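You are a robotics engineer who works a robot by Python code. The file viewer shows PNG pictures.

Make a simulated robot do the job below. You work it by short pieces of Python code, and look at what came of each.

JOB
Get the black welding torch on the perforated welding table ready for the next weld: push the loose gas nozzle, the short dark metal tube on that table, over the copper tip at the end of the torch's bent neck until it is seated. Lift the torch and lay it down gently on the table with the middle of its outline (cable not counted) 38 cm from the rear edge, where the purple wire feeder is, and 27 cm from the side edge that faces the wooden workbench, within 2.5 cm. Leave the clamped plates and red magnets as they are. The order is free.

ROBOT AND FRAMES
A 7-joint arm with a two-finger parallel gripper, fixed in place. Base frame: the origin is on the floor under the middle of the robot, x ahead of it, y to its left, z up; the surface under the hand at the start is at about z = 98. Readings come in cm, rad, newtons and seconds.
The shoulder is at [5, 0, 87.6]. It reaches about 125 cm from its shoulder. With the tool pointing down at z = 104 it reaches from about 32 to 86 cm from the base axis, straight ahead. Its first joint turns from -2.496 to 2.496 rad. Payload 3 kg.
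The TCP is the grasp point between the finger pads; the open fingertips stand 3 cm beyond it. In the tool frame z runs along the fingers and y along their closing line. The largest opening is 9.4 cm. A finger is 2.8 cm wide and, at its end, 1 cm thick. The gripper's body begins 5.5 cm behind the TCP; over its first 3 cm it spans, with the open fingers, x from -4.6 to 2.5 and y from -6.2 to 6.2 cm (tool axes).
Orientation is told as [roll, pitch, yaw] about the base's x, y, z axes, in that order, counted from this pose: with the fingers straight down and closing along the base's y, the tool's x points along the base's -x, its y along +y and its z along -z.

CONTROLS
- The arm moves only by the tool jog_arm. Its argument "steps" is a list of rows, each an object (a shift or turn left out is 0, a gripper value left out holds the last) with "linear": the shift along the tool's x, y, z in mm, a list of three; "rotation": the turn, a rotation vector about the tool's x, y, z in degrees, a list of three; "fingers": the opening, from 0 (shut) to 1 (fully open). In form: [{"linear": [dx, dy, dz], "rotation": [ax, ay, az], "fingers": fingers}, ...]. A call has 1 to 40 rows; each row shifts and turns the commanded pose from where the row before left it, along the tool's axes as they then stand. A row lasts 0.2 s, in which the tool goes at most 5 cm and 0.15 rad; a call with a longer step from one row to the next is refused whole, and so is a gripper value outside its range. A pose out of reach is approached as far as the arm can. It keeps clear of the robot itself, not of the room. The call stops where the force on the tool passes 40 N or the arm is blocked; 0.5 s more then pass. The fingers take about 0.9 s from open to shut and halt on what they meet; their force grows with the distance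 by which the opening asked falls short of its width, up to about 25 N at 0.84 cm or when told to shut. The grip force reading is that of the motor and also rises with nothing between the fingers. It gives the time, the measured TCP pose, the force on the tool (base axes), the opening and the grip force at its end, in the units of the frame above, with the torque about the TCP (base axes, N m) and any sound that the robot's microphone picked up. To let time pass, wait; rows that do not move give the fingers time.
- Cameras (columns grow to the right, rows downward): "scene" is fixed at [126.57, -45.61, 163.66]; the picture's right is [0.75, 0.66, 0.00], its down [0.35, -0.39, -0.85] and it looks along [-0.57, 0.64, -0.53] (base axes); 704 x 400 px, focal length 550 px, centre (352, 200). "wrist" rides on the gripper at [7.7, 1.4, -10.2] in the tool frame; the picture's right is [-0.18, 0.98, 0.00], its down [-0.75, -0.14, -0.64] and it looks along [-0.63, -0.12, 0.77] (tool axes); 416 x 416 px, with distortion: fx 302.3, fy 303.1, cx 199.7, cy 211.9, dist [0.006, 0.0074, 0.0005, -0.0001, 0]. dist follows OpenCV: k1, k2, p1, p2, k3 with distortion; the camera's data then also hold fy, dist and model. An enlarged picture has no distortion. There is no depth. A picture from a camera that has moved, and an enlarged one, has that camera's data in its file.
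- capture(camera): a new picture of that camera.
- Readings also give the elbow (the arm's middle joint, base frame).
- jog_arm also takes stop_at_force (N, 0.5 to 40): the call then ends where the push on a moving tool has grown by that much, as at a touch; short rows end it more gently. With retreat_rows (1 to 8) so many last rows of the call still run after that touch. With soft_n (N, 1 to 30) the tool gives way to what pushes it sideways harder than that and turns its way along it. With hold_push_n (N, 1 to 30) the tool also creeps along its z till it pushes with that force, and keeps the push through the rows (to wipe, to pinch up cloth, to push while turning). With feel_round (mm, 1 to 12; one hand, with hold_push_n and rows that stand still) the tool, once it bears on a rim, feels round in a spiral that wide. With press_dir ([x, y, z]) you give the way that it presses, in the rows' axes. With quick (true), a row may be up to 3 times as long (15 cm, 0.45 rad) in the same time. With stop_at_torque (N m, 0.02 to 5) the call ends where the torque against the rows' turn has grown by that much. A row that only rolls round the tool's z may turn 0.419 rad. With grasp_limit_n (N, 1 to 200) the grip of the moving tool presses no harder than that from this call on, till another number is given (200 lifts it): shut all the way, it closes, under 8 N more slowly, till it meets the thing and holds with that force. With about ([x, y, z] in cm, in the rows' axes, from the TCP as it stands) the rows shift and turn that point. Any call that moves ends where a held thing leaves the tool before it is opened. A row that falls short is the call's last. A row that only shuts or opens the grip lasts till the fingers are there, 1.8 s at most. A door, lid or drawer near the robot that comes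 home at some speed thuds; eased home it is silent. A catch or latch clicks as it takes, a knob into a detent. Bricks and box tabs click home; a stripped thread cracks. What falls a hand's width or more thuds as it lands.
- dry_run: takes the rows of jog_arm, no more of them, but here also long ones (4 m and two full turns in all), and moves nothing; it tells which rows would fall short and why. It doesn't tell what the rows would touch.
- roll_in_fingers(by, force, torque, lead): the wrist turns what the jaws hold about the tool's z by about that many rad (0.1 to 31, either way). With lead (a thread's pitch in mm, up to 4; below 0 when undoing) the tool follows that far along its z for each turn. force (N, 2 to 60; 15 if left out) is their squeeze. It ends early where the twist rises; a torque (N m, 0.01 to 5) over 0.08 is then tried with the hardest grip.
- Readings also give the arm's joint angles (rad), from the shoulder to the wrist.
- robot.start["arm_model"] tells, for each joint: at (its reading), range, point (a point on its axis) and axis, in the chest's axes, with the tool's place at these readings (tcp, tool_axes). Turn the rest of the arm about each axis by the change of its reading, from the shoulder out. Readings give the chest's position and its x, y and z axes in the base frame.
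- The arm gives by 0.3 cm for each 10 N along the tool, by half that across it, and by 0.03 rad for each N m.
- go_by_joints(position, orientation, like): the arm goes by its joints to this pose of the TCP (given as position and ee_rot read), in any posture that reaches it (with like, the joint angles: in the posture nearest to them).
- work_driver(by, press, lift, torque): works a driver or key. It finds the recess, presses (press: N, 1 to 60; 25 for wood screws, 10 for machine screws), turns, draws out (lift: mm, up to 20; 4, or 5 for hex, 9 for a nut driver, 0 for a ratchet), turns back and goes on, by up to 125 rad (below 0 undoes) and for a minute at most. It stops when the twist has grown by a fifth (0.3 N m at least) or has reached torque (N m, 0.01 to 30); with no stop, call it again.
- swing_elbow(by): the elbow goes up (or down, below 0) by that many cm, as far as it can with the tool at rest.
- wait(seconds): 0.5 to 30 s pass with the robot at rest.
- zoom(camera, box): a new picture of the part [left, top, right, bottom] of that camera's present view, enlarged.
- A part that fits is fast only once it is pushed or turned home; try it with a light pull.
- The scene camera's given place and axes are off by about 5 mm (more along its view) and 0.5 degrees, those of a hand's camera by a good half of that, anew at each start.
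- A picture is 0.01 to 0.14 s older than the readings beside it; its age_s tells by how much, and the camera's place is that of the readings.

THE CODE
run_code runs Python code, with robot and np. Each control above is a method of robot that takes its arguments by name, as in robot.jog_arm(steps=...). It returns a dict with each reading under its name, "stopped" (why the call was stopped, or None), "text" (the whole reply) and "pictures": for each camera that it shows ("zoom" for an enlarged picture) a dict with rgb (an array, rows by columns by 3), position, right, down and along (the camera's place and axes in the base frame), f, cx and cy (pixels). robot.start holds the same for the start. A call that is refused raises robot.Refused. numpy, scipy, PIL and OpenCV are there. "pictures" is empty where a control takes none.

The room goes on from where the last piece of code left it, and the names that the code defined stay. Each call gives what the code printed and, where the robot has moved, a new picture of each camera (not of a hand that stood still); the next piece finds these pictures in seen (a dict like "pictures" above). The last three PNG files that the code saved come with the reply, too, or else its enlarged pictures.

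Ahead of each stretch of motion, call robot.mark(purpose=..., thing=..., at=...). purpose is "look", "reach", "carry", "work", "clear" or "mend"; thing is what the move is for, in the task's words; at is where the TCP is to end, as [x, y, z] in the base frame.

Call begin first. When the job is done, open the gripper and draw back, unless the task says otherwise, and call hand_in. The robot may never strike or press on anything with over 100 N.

Request:
begin()

```text
The code runs in /workdir/runs/start0.
time: 0.0
position: [42.44, 14.92, 133.06]
ee_rot: [0.001, -0.001, 0.0]
contact_force: [-0.5, 0.9, 0.0]
wrist_torque: [0.02, -0.01, 0.0]
opening: 9.43
gripper_force: 0.1
joint angles: [-0.386, -0.003, 0.003, 0.312, -0.007, 0.634, 0.384]
elbow: [17.54, 4.6, 156.51]
chest position: [0.05, -0.07, 96.37]
chest axes: [[1.0, -0.0004, 0.0], [0.0004, 1.0, 0.0], [0.0, 0.0, 1.0]]
at 0 s; pictures: scene, wrist
```

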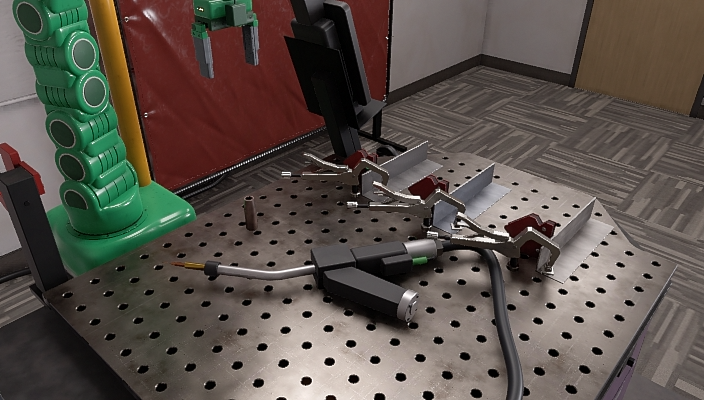

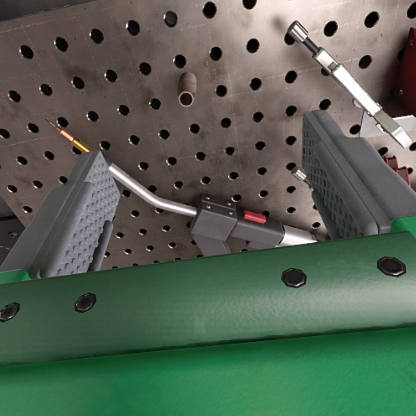

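```python
print(robot.start.keys())
for k,v in robot.start.items():
    if k!='pictures': print(k, v)
for c,p in robot.start['pictures'].items():
    print(c, {k:(v if k!='rgb' else v.shape) for k,v in p.items()})
from PIL import Image
def save(p,name,scale=1):
    im=Image.fromarray(np.asarray(p['rgb']).astype(np.uint8))
    if scale!=1: im=im.resize((int(im.width*scale),int(im.height*scale)),Image.LANCZOS)
    im.save(name)
save(robot.start['pictures']['scene'],'s.png',2)
save(robot.start['pictures']['wrist'],'w.png',2)
```

```text
dict_keys(['stopped', 'text', 'time', 'position', 'ee_rot', 'contact_force', 'wrist_torque', 'opening', 'gripper_force', 'joint angles', 'elbow', 'chest position', 'chest axes', 'pictures', 'arm_model'])
stopped None
text time: 0.0
position: [42.44, 14.92, 133.06]
ee_rot: [0.001, -0.001, 0.0]
contact_force: [-0.5, 0.9, 0.0]
wrist_torque: [0.02, -0.01, 0.0]
opening: 9.43
gripper_force: 0.1
joint angles: [-0.386, -0.003, 0.003, 0.312, -0.007, 0.634, 0.384]
elbow: [17.54, 4.6, 156.51]
chest position: [0.05, -0.07, 96.37]
chest axes: [[1.0, -0.0004, 0.0], [0.0004, 1.0, 0.0], [0.0, 0.0, 1.0]]
time 0.0
position [42.44, 14.92, 133.06]
ee_rot [0.001, -0.001, 0.0]
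contact_force [-0.5, 0.9, 0.0]
wrist_torque [0.02, -0.01, 0.0]
opening 9.43
gripper_force 0.1
joint angles [-0.386, -0.003, 0.003, 0.312, -0.007, 0.634, 0.384]
elbow [17.54, 4.6, 156.51]
chest position [0.05, -0.07, 96.37]
chest axes [[1.0, -0.0004, 0.0], [0.0004, 1.0, 0.0], [0.0, 0.0, 1.0]]
arm_model {'at': [-0.38607, -0.00367, 0.00314, 0.31311, -0.00663, 0.63338, 0.38432], 'range': [[-2.46091, 2.46091], [-0.41888, 0.64577], [-0.62832, 0.62832], [-0.29671, 0.64577], [-2.86234, 2.86234], [-0.68068, 0.68068], [-3.00197, 3.00197]], 'point': [[5.0, 0.0, -8.78], [4.91, -0.04, 16.09], [4.76, -0.13, 32.45], [17.44, 4.84, 60.03], [24.62, 7.74, 62.67], [42.41, 14.92, 55.86], [42.41, 14.92, 49.86]], 'axis': [[0.0, 0.0, -1.0], [-1.1296, 2.7792, 0.0001], [1.8527, 0.753, 0.022], [-1.5064, 3.7054, 0.0254], [0.8774, 0.3545, 0.3233], [-1.1238, 2.7816, 0.0], [0.0001, 0.0, -1.0]], 'slides': [False, False, False, False, False, False, False], 'tcp': [42.41, 14.93, 36.36], 'tool_axes': [[-1.0, 0.0004, -0.0001], [0.0004, 1.0, 0.0], [0.0001, 0.0, -1.0]]}
scene {'position': array([126.57, -45.61, 163.66]), 'right': array([0.7476, 0.6641, 0.    ]), 'down': array([ 0.3487, -0.3926, -0.851 ]), 'along': array([-0.5652,  0.6363, -0.5251]), 'f': 549.5, 'cx': 352.0, 'cy': 200.0, 'age_s': 0.127, 'rgb': (400, 704, 3)}
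wrist {'position': array([ 34.61,  16.62, 143.23]), 'right': array([ 1.861e-01,  9.826e-01, -5.000e-04]), 'down': array([ 0.7532, -0.1423,  0.6422]), 'along': array([ 0.6309, -0.1199, -0.7666]), 'f': 302.3, 'cx': 199.7, 'cy': 211.9, 'fy': 303.1, 'dist': array([ 0.006 ,  0.0074,  0.0005, -0.0001,  0.    ]), 'model': 'radial', 'age_s': 0.112, 'rgb': (416, 416, 3)}
at 0 s; pictures: s.png, w.png
```

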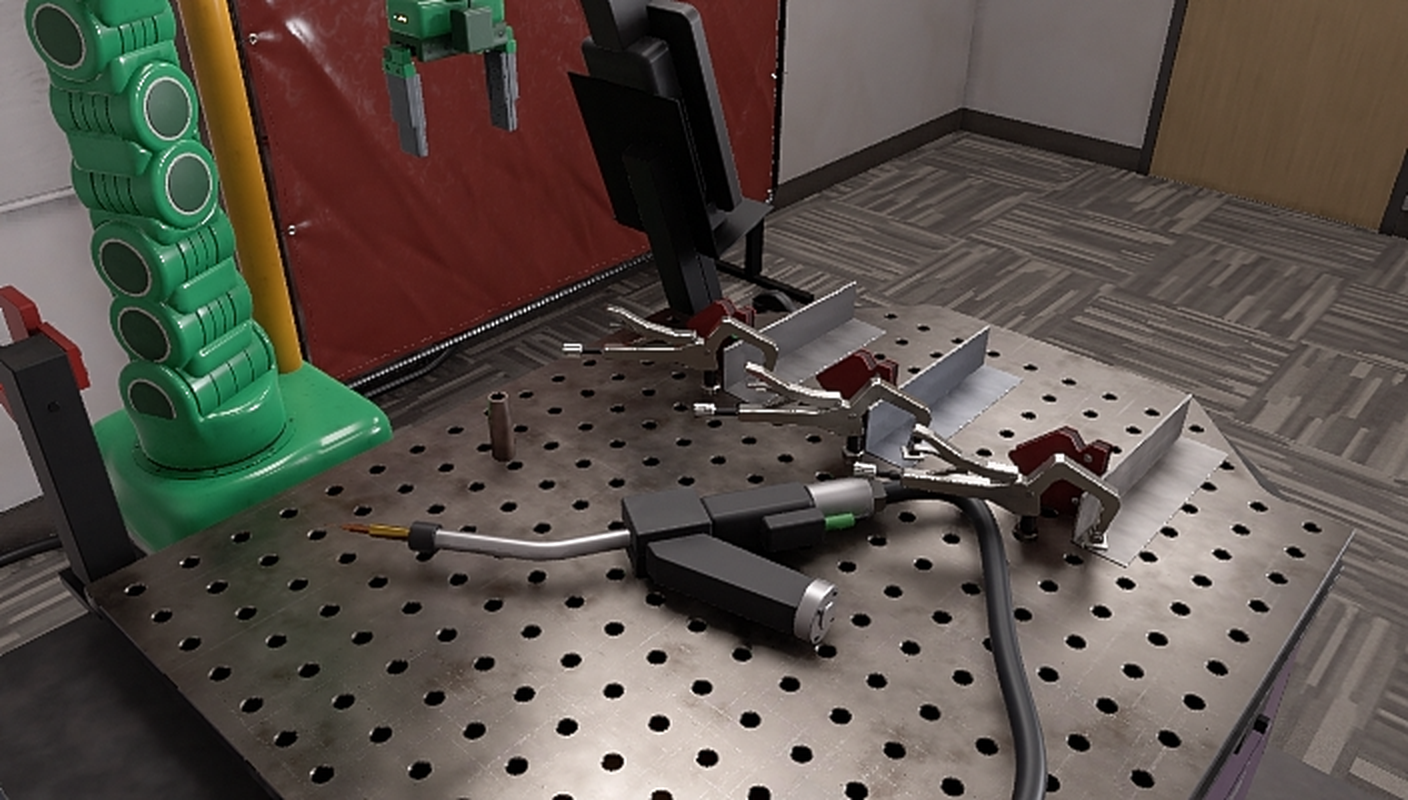

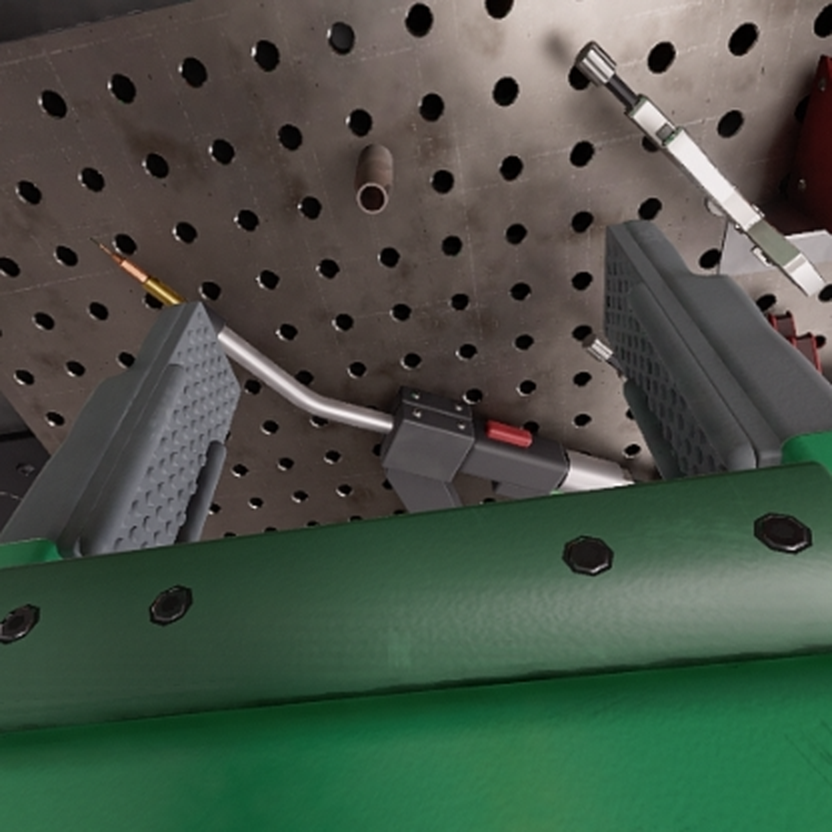

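```python
Z={}
def zoom(cam,box,name=None):
    r=robot.zoom(camera=cam,box=box)
    p=r['pictures']['zoom']
    if name:
        Z[name]=p; save(p,name+'.png')
    print(name,{k:(v if k!='rgb' else v.shape) for k,v in p.items()})
    return p
zoom('scene',[220,180,280,240],'z_noz')
zoom('scene',[160,230,280,300],'z_tip')
zoom('scene',[290,215,470,335],'z_body')
```

```text
z_noz {'position': array([126.57, -45.61, 163.66]), 'right': array([0.7476, 0.6641, 0.    ]), 'down': array([ 0.3487, -0.3926, -0.851 ]), 'along': array([-0.5652,  0.6363, -0.5251]), 'f': 3663.3, 'cx': 1032.0, 'cy': 133.3, 'age_s': 0.127, 'rgb': (400, 704, 3)}
z_tip {'position': array([126.57, -45.61, 163.66]), 'right': array([0.7476, 0.6641, 0.    ]), 'down': array([ 0.3487, -0.3926, -0.851 ]), 'along': array([-0.5652,  0.6363, -0.5251]), 'f': 3140.0, 'cx': 1106.3, 'cy': -171.4, 'age_s': 0.127, 'rgb': (400, 704, 3)}
z_body {'position': array([126.57, -45.61, 163.66]), 'right': array([0.7476, 0.6641, 0.    ]), 'down': array([ 0.3487, -0.3926, -0.851 ]), 'along': array([-0.5652,  0.6363, -0.5251]), 'f': 1831.7, 'cx': 258.7, 'cy': -50.0, 'age_s': 0.127, 'rgb': (400, 704, 3)}
at 0 s; pictures: z_noz.png, z_tip.png, z_body.png
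```

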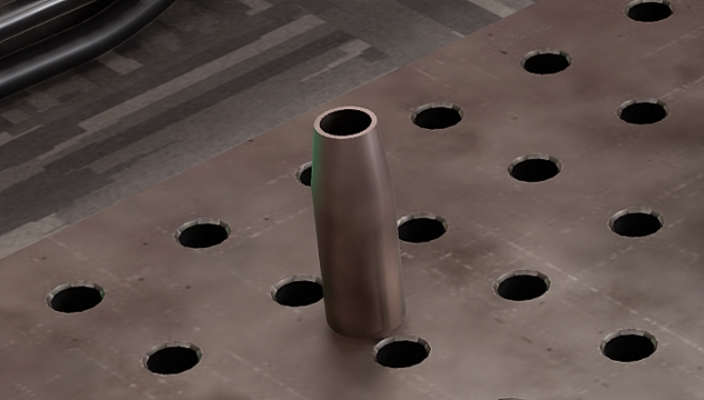

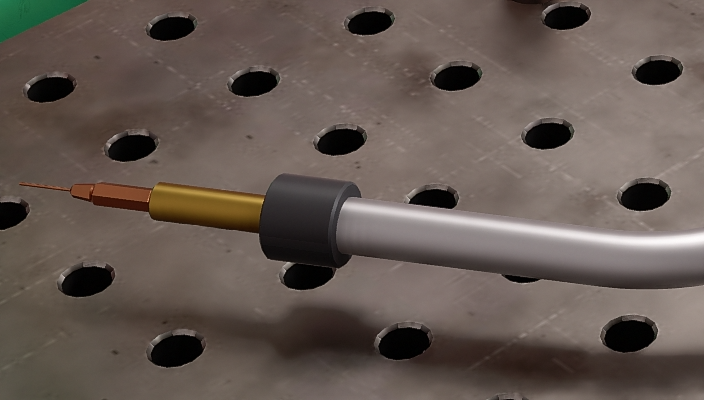

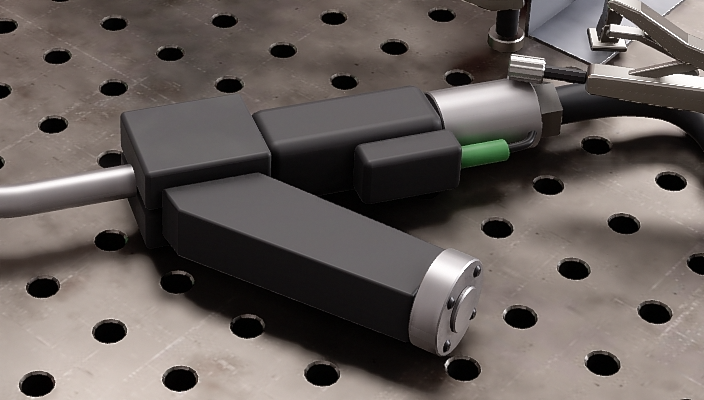

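```python
zoom('wrist',[150,55,220,125],'w_noz')
zoom('wrist',[35,100,135,200],'w_tip')
zoom('wrist',[170,140,340,310],'w_body')
```

```text
w_noz {'position': array([ 34.61,  16.62, 143.23]), 'right': array([ 1.861e-01,  9.826e-01, -5.000e-04]), 'down': array([ 0.7532, -0.1423,  0.6422]), 'along': array([ 0.6309, -0.1199, -0.7666]), 'f': 1798.1, 'cx': 295.4, 'cy': 930.1, 'age_s': 0.112, 'rgb': (416, 416, 3)}
w_tip {'position': array([ 34.61,  16.62, 143.23]), 'right': array([ 1.861e-01,  9.826e-01, -5.000e-04]), 'down': array([ 0.7532, -0.1423,  0.6422]), 'along': array([ 0.6309, -0.1199, -0.7666]), 'f': 1261.4, 'cx': 685.3, 'cy': 465.3, 'age_s': 0.112, 'rgb': (416, 416, 3)}
w_body {'position': array([ 34.61,  16.62, 143.23]), 'right': array([ 1.861e-01,  9.826e-01, -5.000e-04]), 'down': array([ 0.7532, -0.1423,  0.6422]), 'along': array([ 0.6309, -0.1199, -0.7666]), 'f': 741.0, 'cx': 72.6, 'cy': 176.1, 'age_s': 0.112, 'rgb': (416, 416, 3)}
at 0 s; pictures: w_noz.png, w_tip.png, w_body.png
```

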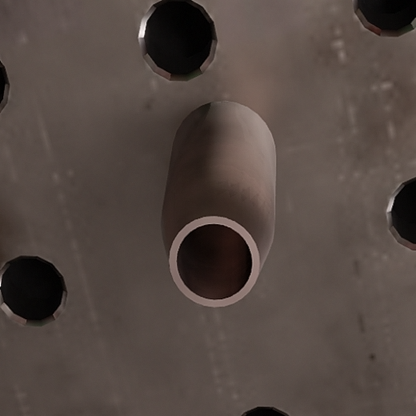

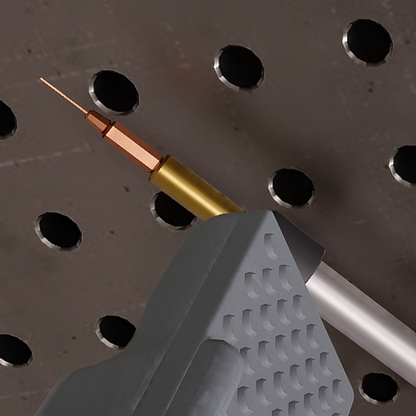

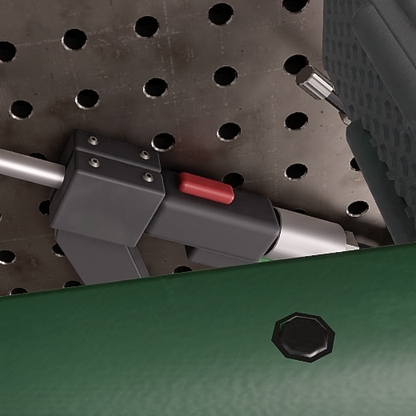

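```python
import cv2
S0=robot.start['pictures']['scene']; W0=robot.start['pictures']['wrist']
def ray(p,u,v):
    fy=p.get('fy',p['f'])
    x=(u-p['cx'])/p['f']; y=(v-p['cy'])/fy
    if 'dist' in p and p['dist'] is not None:
        K=np.array([[p['f'],0,p['cx']],[0,fy,p['cy']],[0,0,1]])
        x,y=cv2.undistortPoints(np.array([[[u,v]]],float),K,np.array(p['dist']))[0,0]
    d=np.array(p['along'])+x*np.array(p['right'])+y*np.array(p['down'])
    return np.array(p['position'],float),d/np.linalg.norm(d)
def onz(p,u,v,z):
    o,d=ray(p,u,v); return o+d*(z-o[2])/d[2]
def tri(*obs):
    A=np.zeros((3,3));b=np.zeros(3);rs=[]
    for p,u,v in obs:
        o,d=ray(p,u,v); M=np.eye(3)-np.outer(d,d); A+=M;b+=M@o; rs.append((o,M))
    X=np.linalg.solve(A,b)
    return X,[float(np.linalg.norm(M@(X-o))) for o,M in rs]
def proj(p,X):
    X=np.atleast_2d(X).astype(float)-np.array(p['position'])
    z=X@np.array(p['along']); x=X@np.array(p['right'])/z; y=X@np.array(p['down'])/z
    if 'dist' in p and p['dist'] is not None:
        k1,k2,p1,p2,k3=p['dist']; r2=x*x+y*y; k=1+k1*r2+k2*r2**2+k3*r2**3
        x,y=x*k+2*p1*x*y+p2*(r2+2*x*x), y*k+p1*(r2+2*y*y)+2*p2*x*y
    return np.stack([p['f']*x+p['cx'],p.get('fy',p['f'])*y+p['cy']],-1)
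np.set_printoptions(precision=3,suppress=True,linewidth=150)
print('noz top',tri((Z['z_noz'],345,122),(Z['w_noz'],214,261)))
print('wire end',tri((Z['z_tip'],20,184),(Z['w_tip'],41,78)))
print('tip end',tri((Z['z_tip'],72,190),(Z['w_tip'],89,115)))
print('brass start',tri((Z['z_tip'],155,201),(Z['w_tip'],160,170)))
print('block corner',tri((Z['z_body'],122,112),(Z['w_body'],72,167)))
print('block corner2',tri((Z['z_body'],245,96),(Z['w_body'],163,188)))
def topview(p,z,x0,x1,y0,y1,s):
    # image: up = +x? use cols = -y, rows = -x
    ys=np.arange(y1,y0,-1/s); xs=np.arange(x1,x0,-1/s)
    Y,X=np.meshgrid(ys,xs)
    P=np.stack([X.ravel(),Y.ravel(),np.full(X.size,z)],-1)
    uv=proj(p,P).reshape(X.shape+(2,)).astype(np.float32)
    im=cv2.remap(np.asarray(p['rgb']).astype(np.uint8),uv[...,0],uv[...,1],cv2.INTER_CUBIC)
    im=np.ascontiguousarray(im)
    for x in range(int(np.ceil(x0/10))*10,int(x1)+1,10):
        r=int((x1-x)*s); cv2.line(im,(0,r),(12,r),(255,255,0),1); cv2.putText(im,f'x{x}',(14,r+4),0,0.4,(255,255,0))
    for y in range(int(np.ceil(y0/10))*10,int(y1)+1,10):
        c=int((y1-y)*s); cv2.line(im,(c,0),(c,12),(255,255,0),1); cv2.putText(im,f'y{y}',(c-10,24),0,0.4,(255,255,0))
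    return im
Image.fromarray(topview(S0,98,20,130,-40,100,8)).save('top.png')
```

```text
noz top (array([ 47.446,  12.169, 105.062]), [0.26722972981115445, 0.26722972981114385])
wire end (array([ 47.805,  -8.953, 101.049]), [0.28394393109378896, 0.2839439310937889])
tip end (array([ 49.353,  -7.996, 101.06 ]), [0.3183109268514389, 0.31831092685145396])
brass start (array([ 51.793,  -6.51 , 101.038]), [0.3466887637536866, 0.3466887637536963])
block corner (array([ 66.885,  10.349, 102.919]), [0.10202301105166237, 0.10202301105166903])
block corner2 (array([ 70.486,  16.446, 102.413]), [0.061825443087553854, 0.061825443087549045])
at 0 s; pictures: top.png
```

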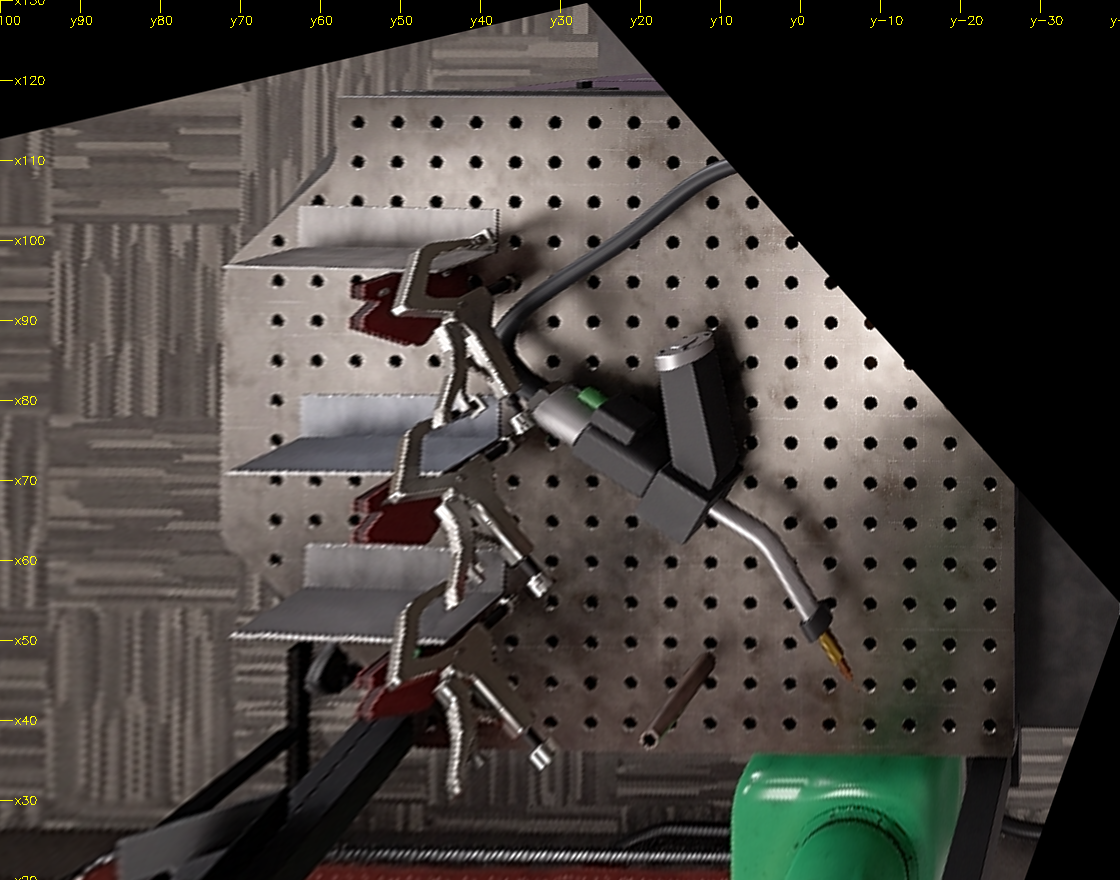

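```python
import time
zoom('scene',[0,130,240,400],'z_post')
zoom('scene',[560,240,704,400],'z_rear')
zoom('wrist',[0,130,140,270],'w_left')
```

```text
z_post {'position': array([126.57, -45.61, 163.66]), 'right': array([0.748, 0.664, 0.   ]), 'down': array([ 0.349, -0.393, -0.851]), 'along': array([-0.565,  0.636, -0.525]), 'f': 814.1, 'cx': 521.5, 'cy': 103.7, 'age_s': 0.127, 'rgb': (400, 704, 3)}
z_rear {'position': array([126.57, -45.61, 163.66]), 'right': array([0.748, 0.664, 0.   ]), 'down': array([ 0.349, -0.393, -0.851]), 'along': array([-0.565,  0.636, -0.525]), 'f': 1373.7, 'cx': -176.0, 'cy': -100.0, 'age_s': 0.127, 'rgb': (400, 704, 3)}
w_left {'position': array([ 34.61,  16.62, 143.23]), 'right': array([ 0.186,  0.983, -0.001]), 'down': array([ 0.753, -0.142,  0.642]), 'along': array([ 0.631, -0.12 , -0.767]), 'f': 901.7, 'cx': 593.4, 'cy': 243.3, 'age_s': 0.112, 'rgb': (416, 416, 3)}
at 0 s; pictures: z_post.png, z_rear.png, w_left.png
```

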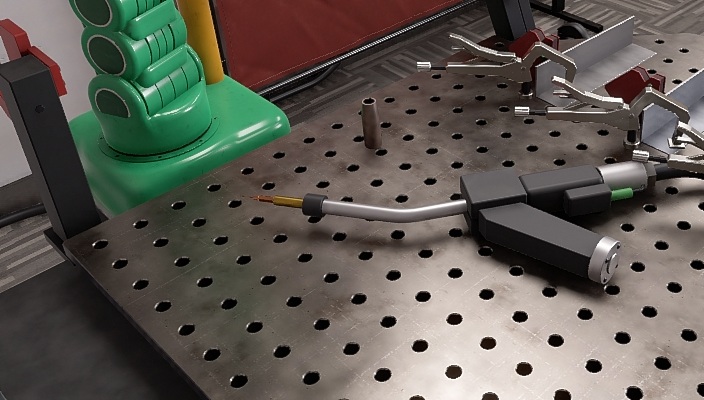

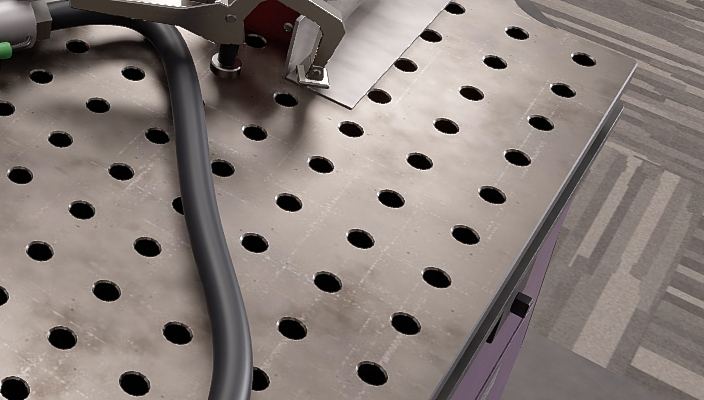

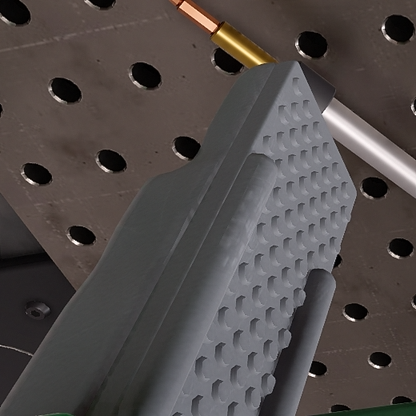

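```python
def mosaic(cam,n=4):
    W,H=(704,400) if cam=='scene' else (416,416)
    f0,cx0,cy0=(549.5,352,200) if cam=='scene' else (302.3,199.7,211.9)
    F=f0*n; CX=cx0*n; CY=cy0*n
    out=np.zeros((H*n,W*n,3),np.uint8); best=np.full((H*n,W*n),-1e9,np.float32)
    U,V=np.meshgrid(np.arange(W*n,dtype=np.float32),np.arange(H*n,dtype=np.float32))
    for i in range(n):
        for j in range(n):
            p=robot.zoom(camera=cam,box=[W*j/n,H*i/n,W*(j+1)/n,H*(i+1)/n])['pictures']['zoom']
            u=((U-CX)/F*p['f']+p['cx']).astype(np.float32); v=((V-CY)/F*p['f']+p['cy']).astype(np.float32)
            m=np.minimum(np.minimum(u,W-1-u),np.minimum(v,H-1-v))
            im=cv2.remap(np.asarray(p['rgb']).astype(np.uint8),u,v,cv2.INTER_LINEAR,borderMode=cv2.BORDER_REPLICATE)
            k=m>best; out[k]=im[k]; best[k]=m[k]
    return dict(rgb=out,position=np.array(p['position']),right=np.array(p['right']),down=np.array(p['down']),along=np.array(p['along']),f=F,cx=CX,cy=CY)
t=time.time()
MS0=mosaic('scene',4); MW0=mosaic('wrist',3)
print(time.time()-t)
save(MS0,'MS0.png',0.6); save(MW0,'MW0.png')
```

```text
15.485777139663696
at 0 s; pictures: MS0.png, MW0.png
```

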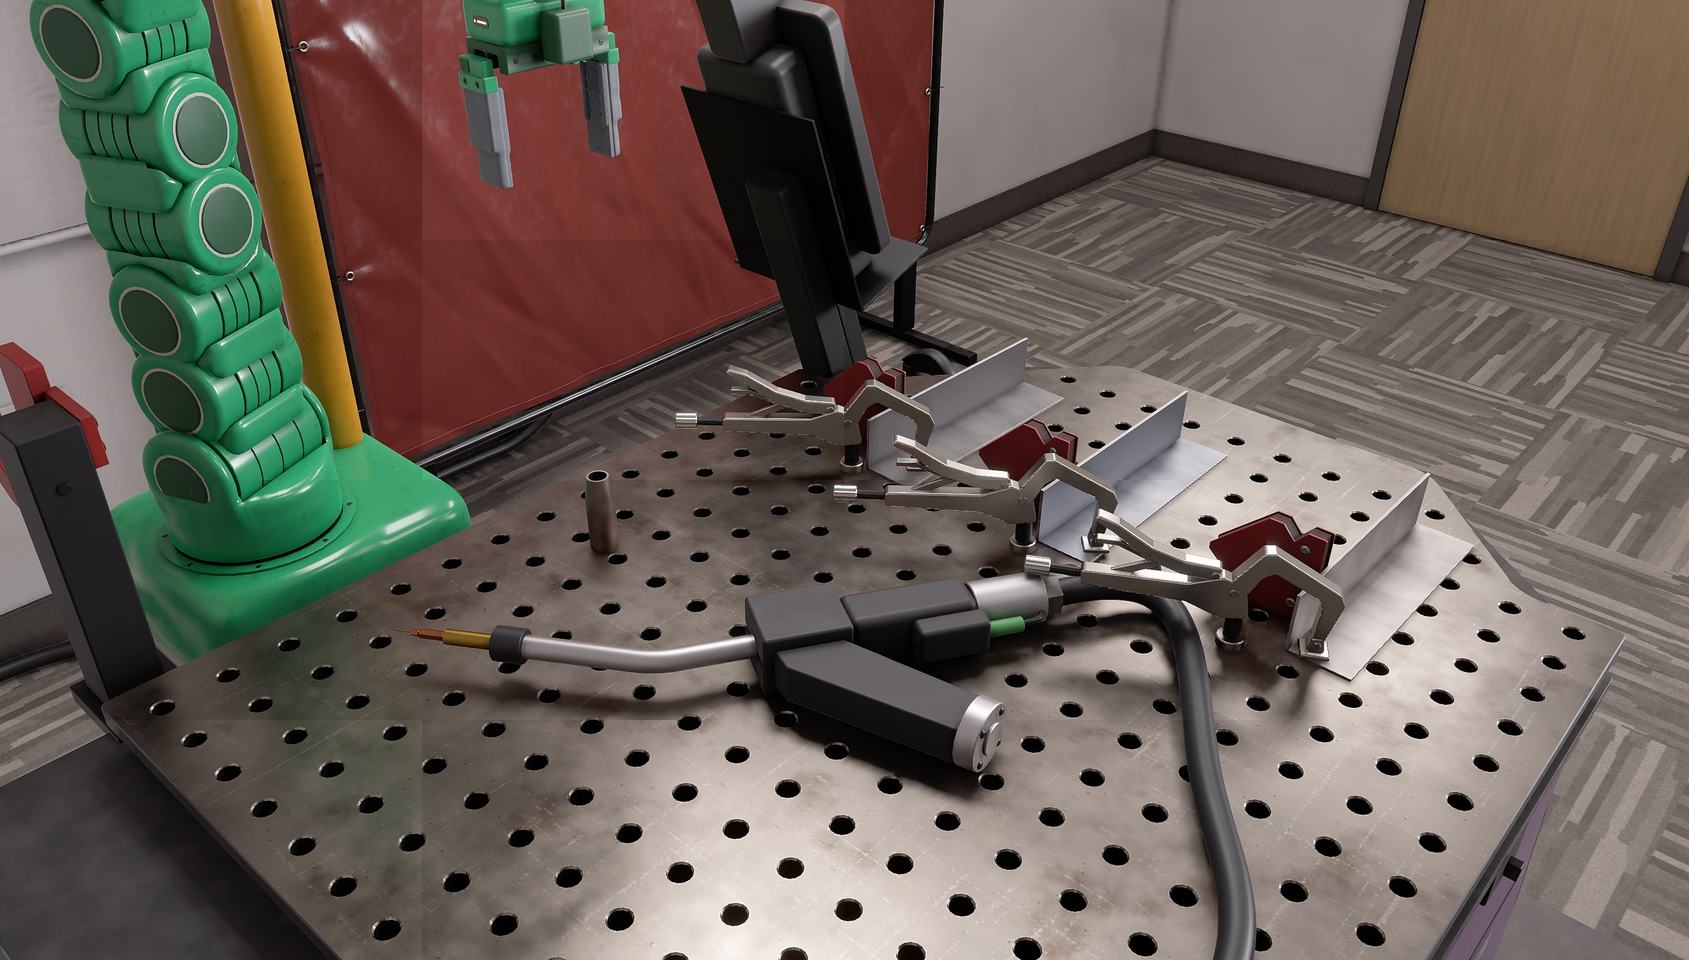

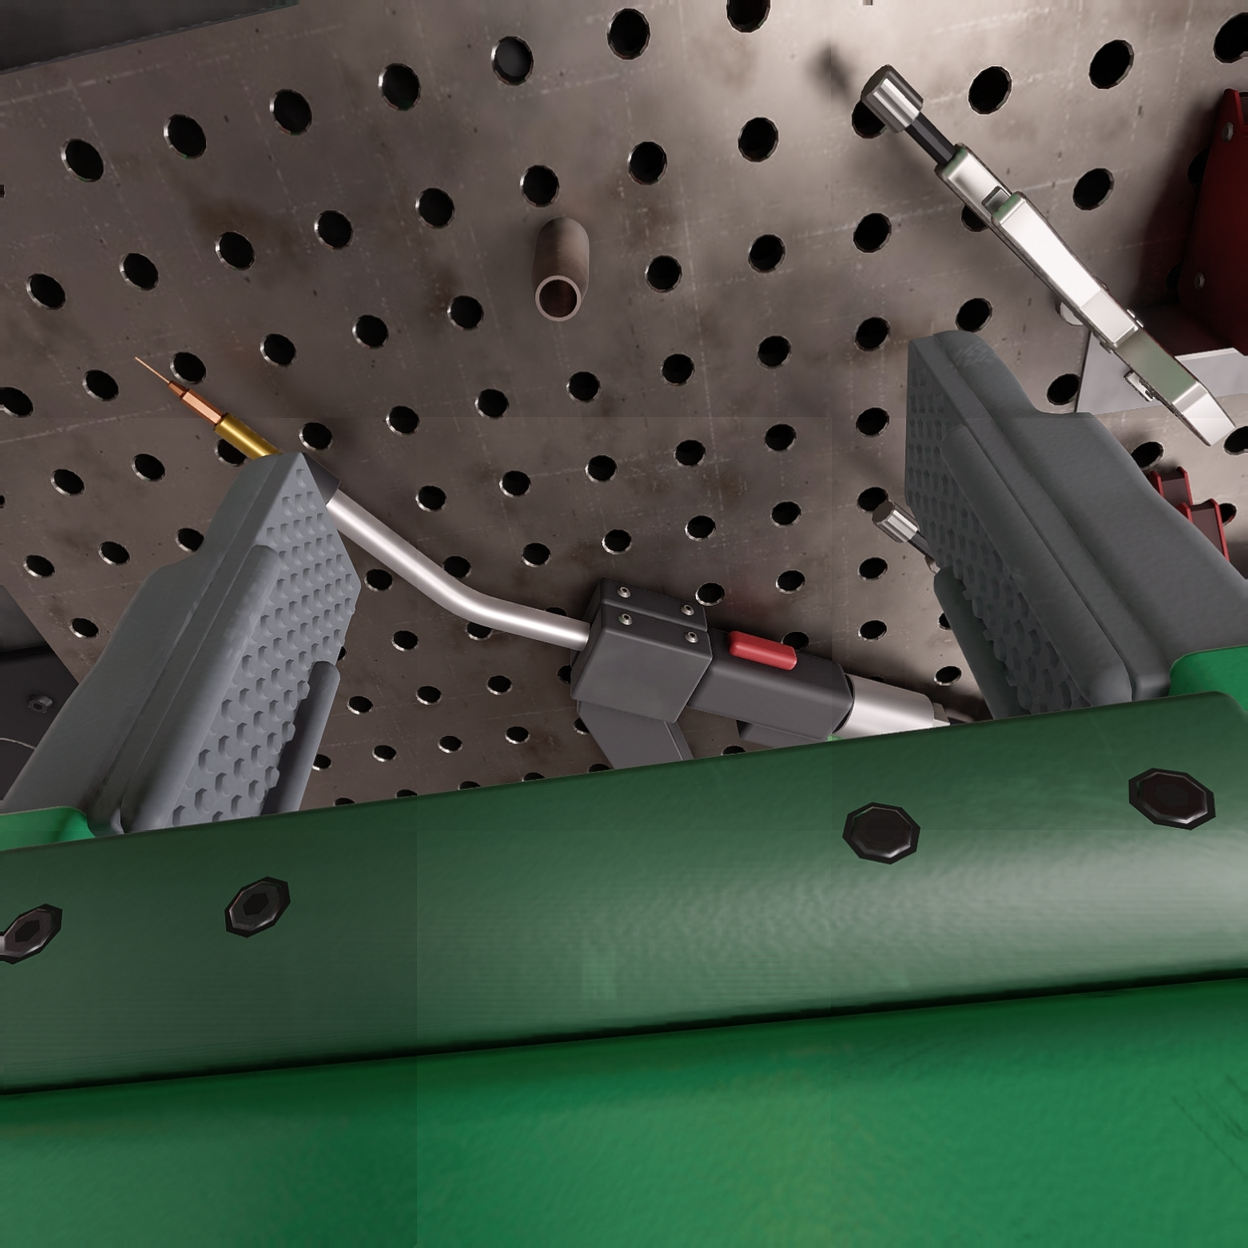

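```python
from scipy.spatial.transform import Rotation as Rot
from scipy.optimize import least_squares
def holes(p,z=97.8,thr=0.35):
    g=cv2.cvtColor(p['rgb'],cv2.COLOR_RGB2GRAY)
    g=cv2.GaussianBlur(g,(0,0),0.8)
    bg=cv2.medianBlur(g,151).astype(float)+1
    m=((g/bg)<thr).astype(np.uint8)
    m=cv2.morphologyEx(m,cv2.MORPH_OPEN,np.ones((3,3),np.uint8))
    cs,_=cv2.findContours(m,cv2.RETR_LIST,cv2.CHAIN_APPROX_NONE)
    out=[]
    o=np.array(p['position'])
    for c in cs:
        if len(c)<30: continue
        uv=c[:,0,:].astype(float)+0.5
        if uv.min()<3 or uv[:,0].max()>g.shape[1]-3 or uv[:,1].max()>g.shape[0]-3: continue
        d=p['along']+np.outer((uv[:,0]-p['cx'])/p['f'],p['right'])+np.outer((uv[:,1]-p['cy'])/p['f'],p['down'])
        if (d[:,2]>-0.05).any(): continue
        P=(o+d*((z-o[2])/d[:,2])[:,None])[:,:2]
        c0=P.mean(0)
        if np.linalg.norm(P-c0,axis=1).max()>1.2: continue
        r=least_squares(lambda q:np.linalg.norm(P-q[:2],axis=1)-q[2],[*c0,0.8],loss='soft_l1',f_scale=0.02)
        sd=np.std(r.fun)
        if 0.68<r.x[2]<0.9 and sd<0.05:
            u=proj(p,[r.x[0],r.x[1],z])[0]
            out.append([u[0],u[1],r.x[0],r.x[1],r.x[2],sd])
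    return np.array(out)
HS=holes(MS0); HW=holes(MW0)
print(len(HS),len(HW),HS[:,4].mean(),HW[:,4].mean())
print(HW[np.lexsort((HW[:,3],np.round(HW[:,2]/5)))])
print(HS[np.lexsort((HS[:,3],np.round(HS[:,2]/5)))][:40])
```

```text
110 58 0.7384207429736119 0.7517302913890648
[[  84.66   160.214   39.982   -8.201    0.765    0.033]
 [ 187.084  136.555   39.957   -3.175    0.773    0.036]
 [ 292.499  111.867   39.919    1.847    0.776    0.027]
 [ 401.061   86.565   39.886    6.858    0.771    0.05 ]
 [ 629.061   33.905   39.836   16.888    0.81     0.044]
 [  47.846  291.31    45.034  -13.201    0.762    0.039]
 [ 140.796  271.065   44.987   -8.176    0.752    0.04 ]
 [ 236.706  250.632   44.961   -3.146    0.769    0.039]
 [ 334.916  229.471   44.924    1.865    0.756    0.035]
 [ 436.266  207.634   44.887    6.889    0.765    0.035]
 [ 540.723  185.59    44.869   11.911    0.778    0.042]
 [ 647.892  162.958   44.851   16.916    0.81     0.043]
 [ 757.954  139.439   44.822   21.907    0.82     0.037]
 [ 989.358   90.548   44.785   31.929    0.828    0.037]
 [1110.392   64.915   44.764   36.934    0.818    0.042]
 [ 102.278  384.973   50.048  -13.165    0.75     0.039]
 [ 189.734  367.283   50.      -8.141    0.749    0.035]
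 [ 279.823  349.534   49.975   -3.112    0.748    0.034]
 [ 372.191  331.211   49.944    1.912    0.748    0.036]
 [ 466.88   312.283   49.905    6.928    0.758    0.033]
 [ 663.829  273.16    49.841   16.937    0.762    0.031]
 [ 766.736  253.014   49.822   21.952    0.786    0.035]
 [ 871.817  233.021   49.831   26.933    0.812    0.045]
 [1092.329  189.354   49.771   36.947    0.809    0.04 ]
 [  69.035  481.837   55.081  -18.159    0.726    0.043]
 [ 149.873  467.055   55.059  -13.135    0.737    0.043]
 [ 317.612  435.598   54.97    -3.063    0.744    0.033]
 [ 404.276  419.767   54.949    1.94     0.729    0.03 ]
 [ 493.334  403.303   54.918    6.959    0.744    0.034]
 [ 584.142  386.22    54.87    11.951    0.758    0.035]
 [ 677.805  368.945   54.841   16.965    0.758    0.029]
 [ 773.818  351.402   54.821   21.972    0.761    0.03 ]
 [ 872.173  333.773   54.819   26.968    0.788    0.04 ]
 [ 973.386  315.151   54.792   31.977    0.777    0.035]
 [  40.771  565.874   60.14   -23.137    0.703    0.047]
 [ 115.255  552.782   60.094  -18.131    0.719    0.05 ]
 [ 432.397  497.777   59.959    1.96     0.714    0.035]
 [ 516.53   482.978   59.912    6.992    0.73     0.035]
 [ 602.264  468.021   59.873   11.994    0.738    0.037]
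 [ 690.19   452.803   59.842   17.001    0.74     0.032]
 [ 780.02   437.399   59.819   21.991    0.751    0.031]
 [ 872.21   421.664   59.801   26.989    0.763    0.033]
 [1064.053  389.264   59.785   37.012    0.785    0.039]
 [ 379.344  579.203   64.97    -3.047    0.744    0.043]
 [ 457.236  566.789   64.957    1.978    0.731    0.04 ]
 [ 536.626  553.708   64.913    6.995    0.717    0.032]
 [ 617.947  540.291   64.868   12.018    0.709    0.028]
 [ 701.148  526.664   64.83    17.039    0.716    0.033]
 [ 785.869  513.154   64.817   22.033    0.735    0.038]
 [ 872.375  499.232   64.796   27.018    0.741    0.046]
 [ 406.004  639.632   69.982   -2.994    0.705    0.038]
 [ 711.102  592.708   69.846   17.088    0.722    0.039]
 [ 791.007  580.405   69.811   22.072    0.72     0.031]
 [ 872.844  568.233   69.809   27.066    0.742    0.039]
 [ 360.986  704.213   75.046   -7.972    0.69     0.05 ]
 [ 429.647  694.126   75.004   -2.969    0.682    0.045]
 [ 499.594  683.675   74.945    2.032    0.684    0.036]
 [ 872.956  629.718   74.808   27.094    0.724    0.041]]
[[ 272.991 1181.381   39.37   -23.566    0.707    0.03 ]
 [ 381.428 1126.808   39.396  -18.555    0.706    0.039]
 [ 483.108 1075.997   39.446  -13.565    0.706    0.039]
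 [ 579.059 1027.932   39.489   -8.558    0.702    0.041]
 [ 669.163  982.587   39.515   -3.561    0.7      0.047]
 [ 834.7    899.6     39.594    6.411    0.681    0.05 ]
 [ 996.588  793.457   37.571   19.057    0.725    0.038]
 [ 325.615 1233.656   44.407  -23.586    0.715    0.034]
 [ 435.522 1176.006   44.445  -18.581    0.713    0.041]
 [ 538.648 1122.073   44.494  -13.578    0.713    0.035]
 [ 635.267 1071.161   44.518   -8.574    0.706    0.039]
 [ 726.154 1023.354   44.547   -3.577    0.702    0.045]
 [ 811.823  978.546   44.594    1.406    0.697    0.048]
 [1041.771  858.079   44.72    16.356    0.683    0.045]
 [ 381.851 1289.137   49.452  -23.596    0.721    0.028]
 [ 493.191 1227.999   49.495  -18.593    0.721    0.03 ]
 [ 597.2   1170.689   49.527  -13.593    0.723    0.036]
 [ 694.764 1116.941   49.559   -8.591    0.719    0.04 ]
 [ 872.242 1019.206   49.625    1.38     0.704    0.045]
 [ 953.582  974.454   49.661    6.373    0.707    0.044]
 [ 441.603 1348.234   54.498  -23.609    0.729    0.029]
 [ 554.193 1283.104   54.532  -18.608    0.727    0.03 ]
 [ 659.293 1222.333   54.568  -13.61     0.722    0.035]
 [ 757.384 1165.355   54.588   -8.617    0.729    0.038]
 [1017.548 1014.859   54.689    6.347    0.715    0.039]
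 [1094.339  970.395   54.72    11.331    0.713    0.046]
 [1166.642  928.623   54.757   16.29     0.701    0.044]
 [ 505.215 1411.181   59.539  -23.623    0.735    0.028]
 [ 619.157 1341.652   59.568  -18.619    0.73     0.032]
 [ 724.973 1277.04    59.595  -13.631    0.739    0.03 ]
 [ 824.12  1216.697   59.633   -8.634    0.725    0.038]
 [ 916.826 1160.469   59.681   -3.652    0.753    0.041]
 [1085.015 1057.391   59.715    6.326    0.726    0.036]
 [1161.65  1010.552   59.739   11.301    0.714    0.044]
 [1234.053  966.619   59.784   16.262    0.705    0.043]
 [1302.144  925.207   59.822   21.204    0.688    0.05 ]
 [ 573.085 1478.405   64.575  -23.639    0.742    0.029]
 [ 688.066 1404.23    64.602  -18.644    0.737    0.027]
 [ 795.095 1335.227   64.631  -13.644    0.742    0.037]
 [ 894.725 1270.959   64.658   -8.649    0.743    0.035]]
at 0 s; pictures: none, as the robot has not moved
```

```python
R0=np.diag([-1.,1.,-1.])
def Rof(e): return Rot.from_euler('xyz',e).as_matrix()@R0
def eul(R): return Rot.from_matrix(R@R0.T).as_euler('xyz')
def camR(p): 
    M=np.stack([p['right'],p['down'],p['along']],1); u,s,vt=np.linalg.svd(M); return u@vt
def adj(p,d):
    R=camR(p); q=dict(p); q['position']=np.array(p['position'])+R@d[:3]
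    R2=R@Rot.from_rotvec(d[3:6]).as_matrix(); q['right'],q['down'],q['along']=R2.T
    return q
def idx(H,x0,y0):
    ij=np.round((H[:,2:4]-[x0,y0])/5); e=np.linalg.norm(H[:,2:4]-[x0,y0]-5*ij,axis=1)
    k=e<0.9
    return H[k,:2],ij[k]
OS=[(MS0,)+idx(HS,39.7,1.1)]
OW=[(MW0,)+idx(HW,39.9,1.9)]
def gridP(g,ij):
    c,s=np.cos(g[3]),np.sin(g[3])
    return np.stack([g[0]+5*(c*ij[:,0]-s*ij[:,1]),g[1]+5*(s*ij[:,0]+c*ij[:,1]),np.full(len(ij),g[2])],1)
def res(x):
    ds,dw,g=x[:6],x[6:12],x[12:16]; r=[]
    for p,uv,ij in OS: r.append((proj(adj(p,ds),gridP(g,ij))-uv).ravel()/0.7)
    for p,uv,ij in OW: r.append((proj(adj(p,dw),gridP(g,ij))-uv).ravel()/0.7)
    r.append(ds/np.array([.4,.4,.7,.006,.006,.006])); r.append(dw/np.array([.2,.2,.35,.0035,.0035,.0035]))
    return np.concatenate(r)
sol=least_squares(res,np.r_[np.zeros(12),39.8,1.6,97.8,0],loss='soft_l1')
DS,DW,G=sol.x[:6],sol.x[6:12],sol.x[12:]
print(DS,DW,G,np.std(sol.fun), sol.fun[-12:])
cS=lambda p:adj(p,DS); cW=lambda p:adj(p,DW)
print('noz top',tri((cS(Z['z_noz']),345.5,122.5),(cW(Z['w_noz']),214.5,261.5)))
print('wire end',tri((cS(Z['z_tip']),20,184),(cW(Z['w_tip']),41,78)))
print('tip end',tri((cS(Z['z_tip']),72,190),(cW(Z['w_tip']),89,115)))
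print('brass start',tri((cS(Z['z_tip']),155,201),(cW(Z['w_tip']),160,170)))
zoom('scene',[165,245,235,285],'z_tip2')
save(Z['z_tip2'],'z_tip2.png',2)
zoom('scene',[170,0,290,90],'z_hand')
save(Z['z_hand'],'z_hand.png',2)
save(Z['z_noz'],'z_noz.png',2)
```

```text
[ 0.282 -0.215  0.16   0.001  0.002 -0.007] [-0.072 -0.027  0.067 -0.002 -0.001  0.005] [39.952  1.897 97.839  0.001] 0.4029438413503718 [ 0.706 -0.538  0.229  0.132  0.319 -1.167 -0.358 -0.136  0.19  -0.471 -0.147  1.354]
noz top (array([ 47.64 ,  12.376, 105.142]), [0.001593700244008038, 0.0015937002440091534])
wire end (array([ 47.911,  -8.646, 101.059]), [0.007497908712309854, 0.007497908712307727])
tip end (array([ 49.46 ,  -7.695, 101.078]), [0.022264848619273348, 0.02226484861927979])
brass start (array([ 51.903,  -6.22 , 101.07 ]), [0.04332206437144321, 0.04332206437143539])
z_tip2 {'position': array([126.57, -45.61, 163.66]), 'right': array([0.748, 0.664, 0.   ]), 'down': array([ 0.349, -0.393, -0.851]), 'along': array([-0.565,  0.636, -0.525]), 'f': 5495.0, 'cx': 1872.0, 'cy': -450.0, 'age_s': 0.127, 'rgb': (400, 704, 3)}
z_hand {'position': array([126.57, -45.61, 163.66]), 'right': array([0.748, 0.664, 0.   ]), 'down': array([ 0.349, -0.393, -0.851]), 'along': array([-0.565,  0.636, -0.525]), 'f': 2442.2, 'cx': 894.2, 'cy': 888.9, 'age_s': 0.127, 'rgb': (400, 704, 3)}
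at 0 s; pictures: z_tip2.png, z_hand.png, z_noz.png
```

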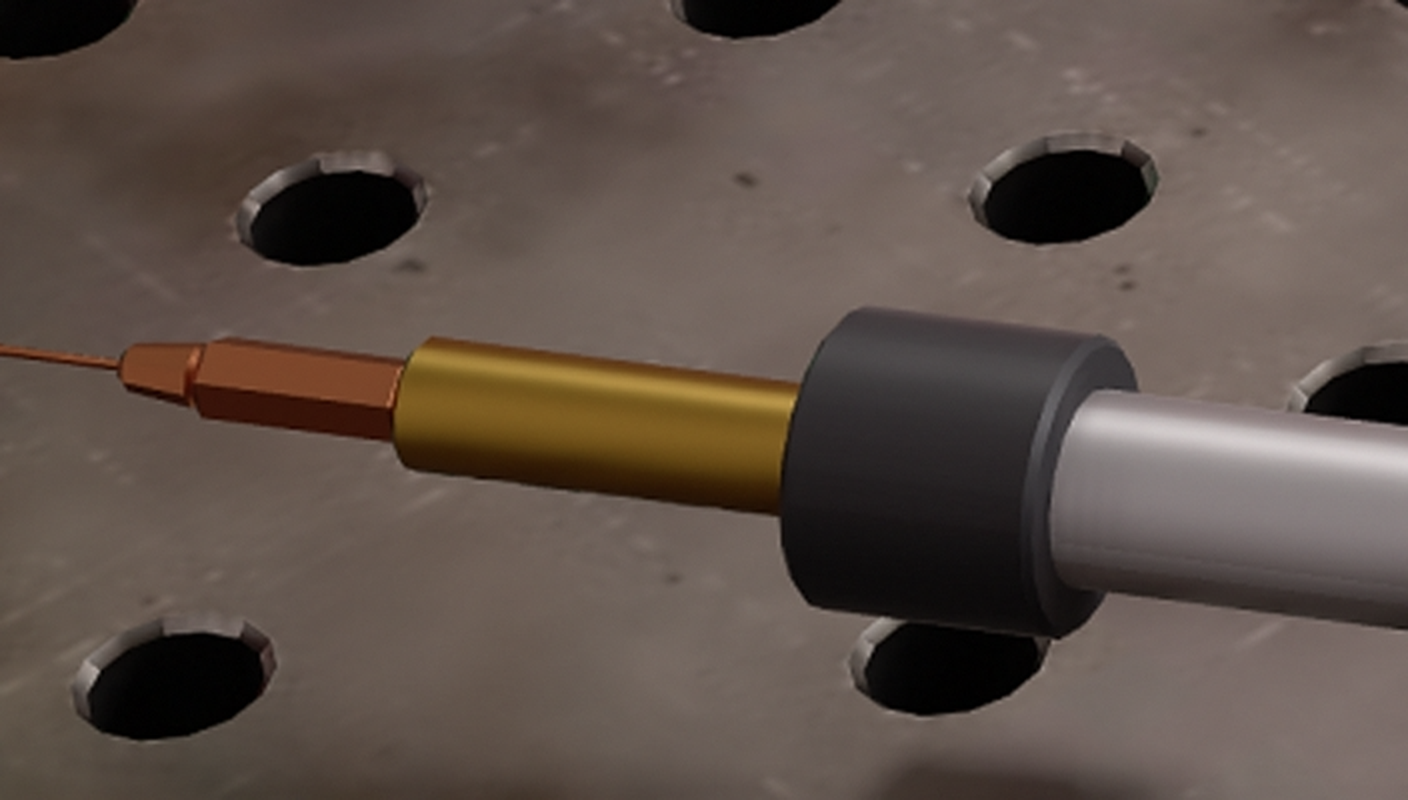

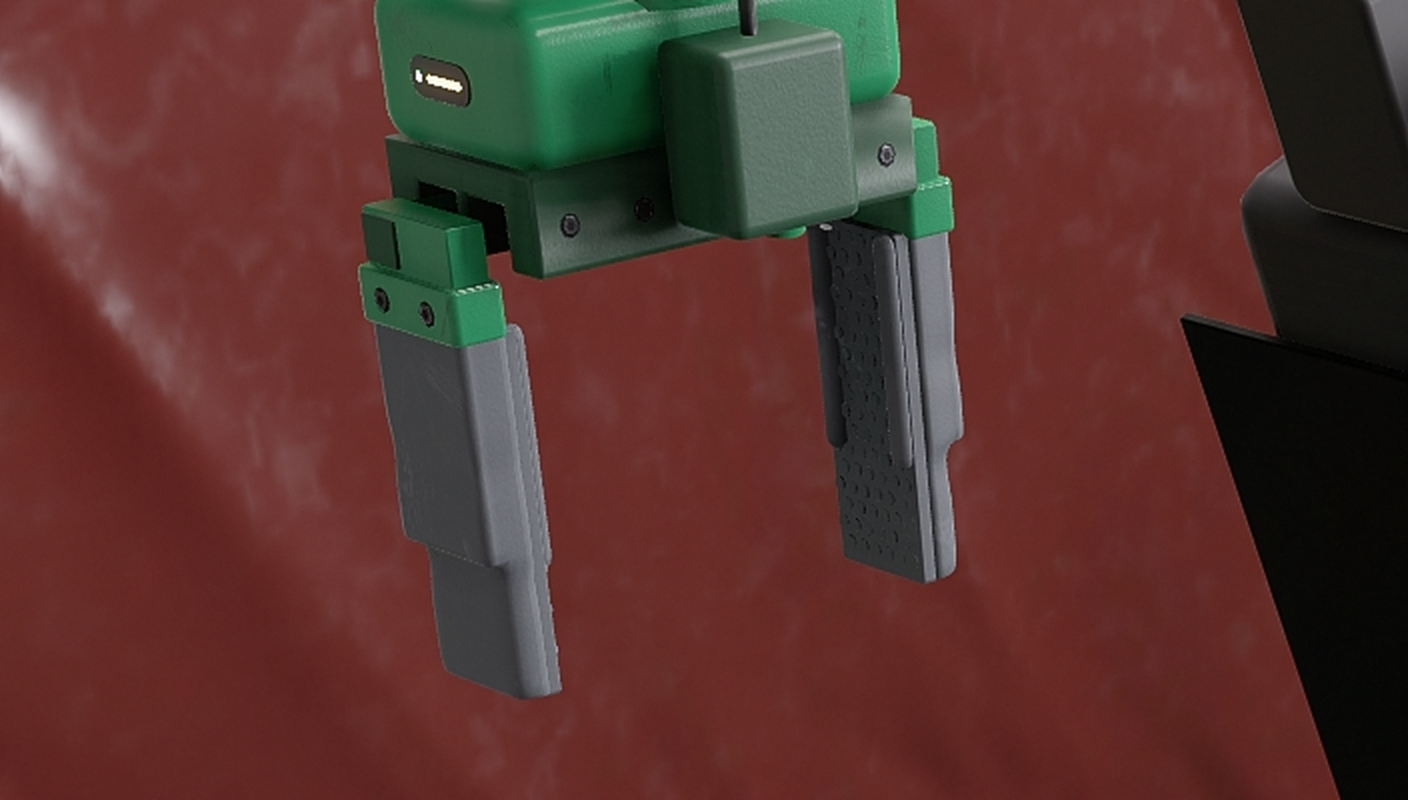

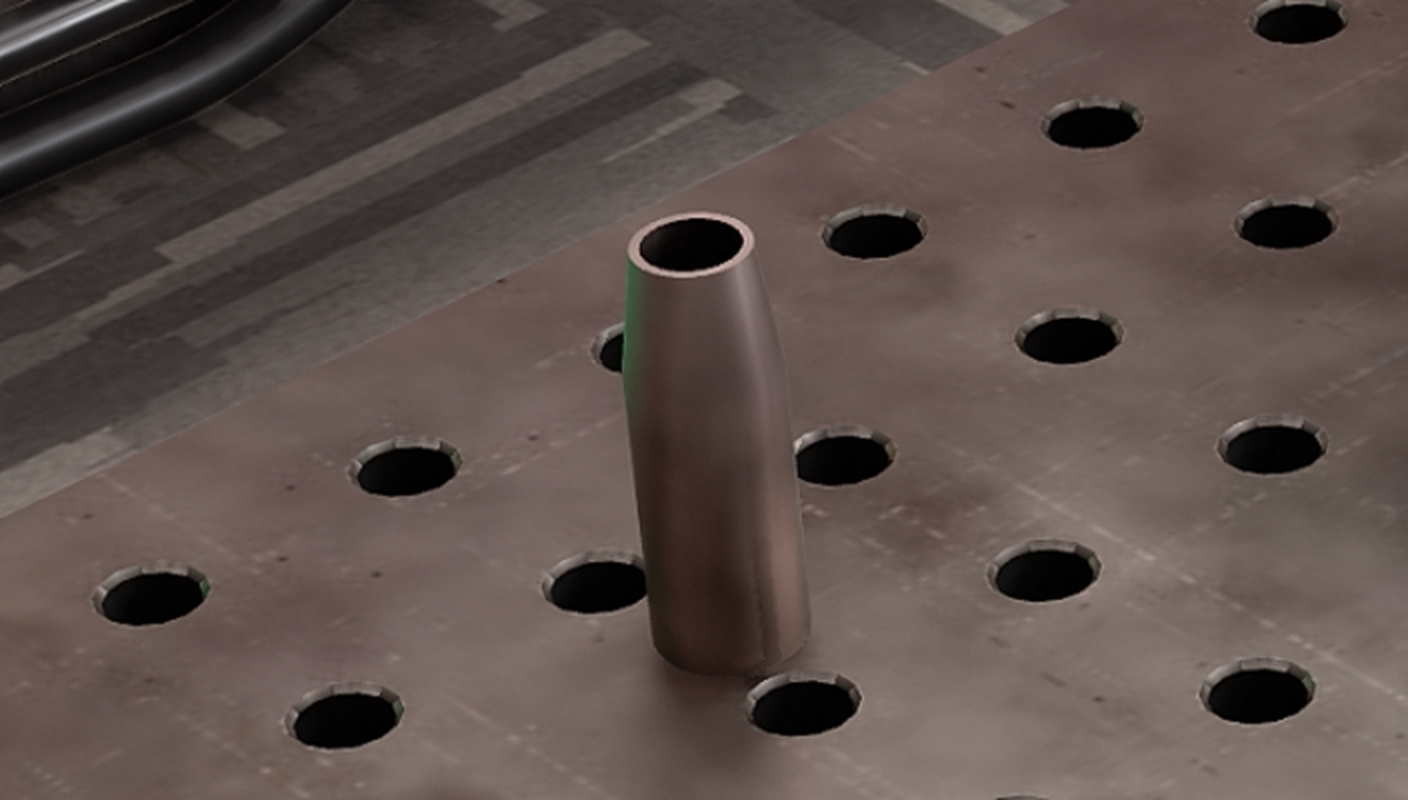

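```python
P0=np.array(robot.start['position']); Rs=Rof(robot.start['ee_rot'])
for nm,a,b in [('left far corner',(561/2,690/2),(361,587)),('right far',(925/2,582/2),(906,497)),('right near',(843/2,556/2),(909,341))]:
    X,e=tri((cS(Z['z_hand']),*a),(cW(MW0),*b)); print(nm,X,e,Rs.T@(X-P0))
# left near corner on plane z=3 of tool
print(Rs.T@(onz(cW(MW0),301,453,P0[2]-3)-P0),Rs.T@(onz(cW(MW0),361,587,P0[2]-3)-P0),Rs.T@(onz(cW(MW0),909,341,P0[2]-3)-P0),Rs.T@(onz(cW(MW0),906,497,P0[2]-3)-P0))
Image.fromarray(topview(cS(MS0),101.07,40,100,-15,45,18)).save('top1.png')
Image.fromarray(topview(cW(MW0),101.07,40,100,-15,45,18)).save('top2.png')
Image.fromarray(topview(cS(MS0),97.9,25,125,-35,80,11)).save('top3.png')
```

```text
left far corner [ 43.488  10.499 130.068] [0.015365580258185144, 0.015365580258187888] [-1.045 -4.424  2.989]
right far [ 43.46   20.112 130.047] [0.011214104312097408, 0.011214104312097245] [-1.017  5.189  3.02 ]
right near [ 40.716  20.08  130.044] [0.0020138912308615125, 0.0020138912308707677] [1.727 5.157 3.019]
[ 1.708 -4.429  2.994] [-1.042 -4.441  2.997] [1.733 5.155 3.003] [-1.     5.175  3.006]
at 0 s; pictures: top1.png, top2.png, top3.png
```

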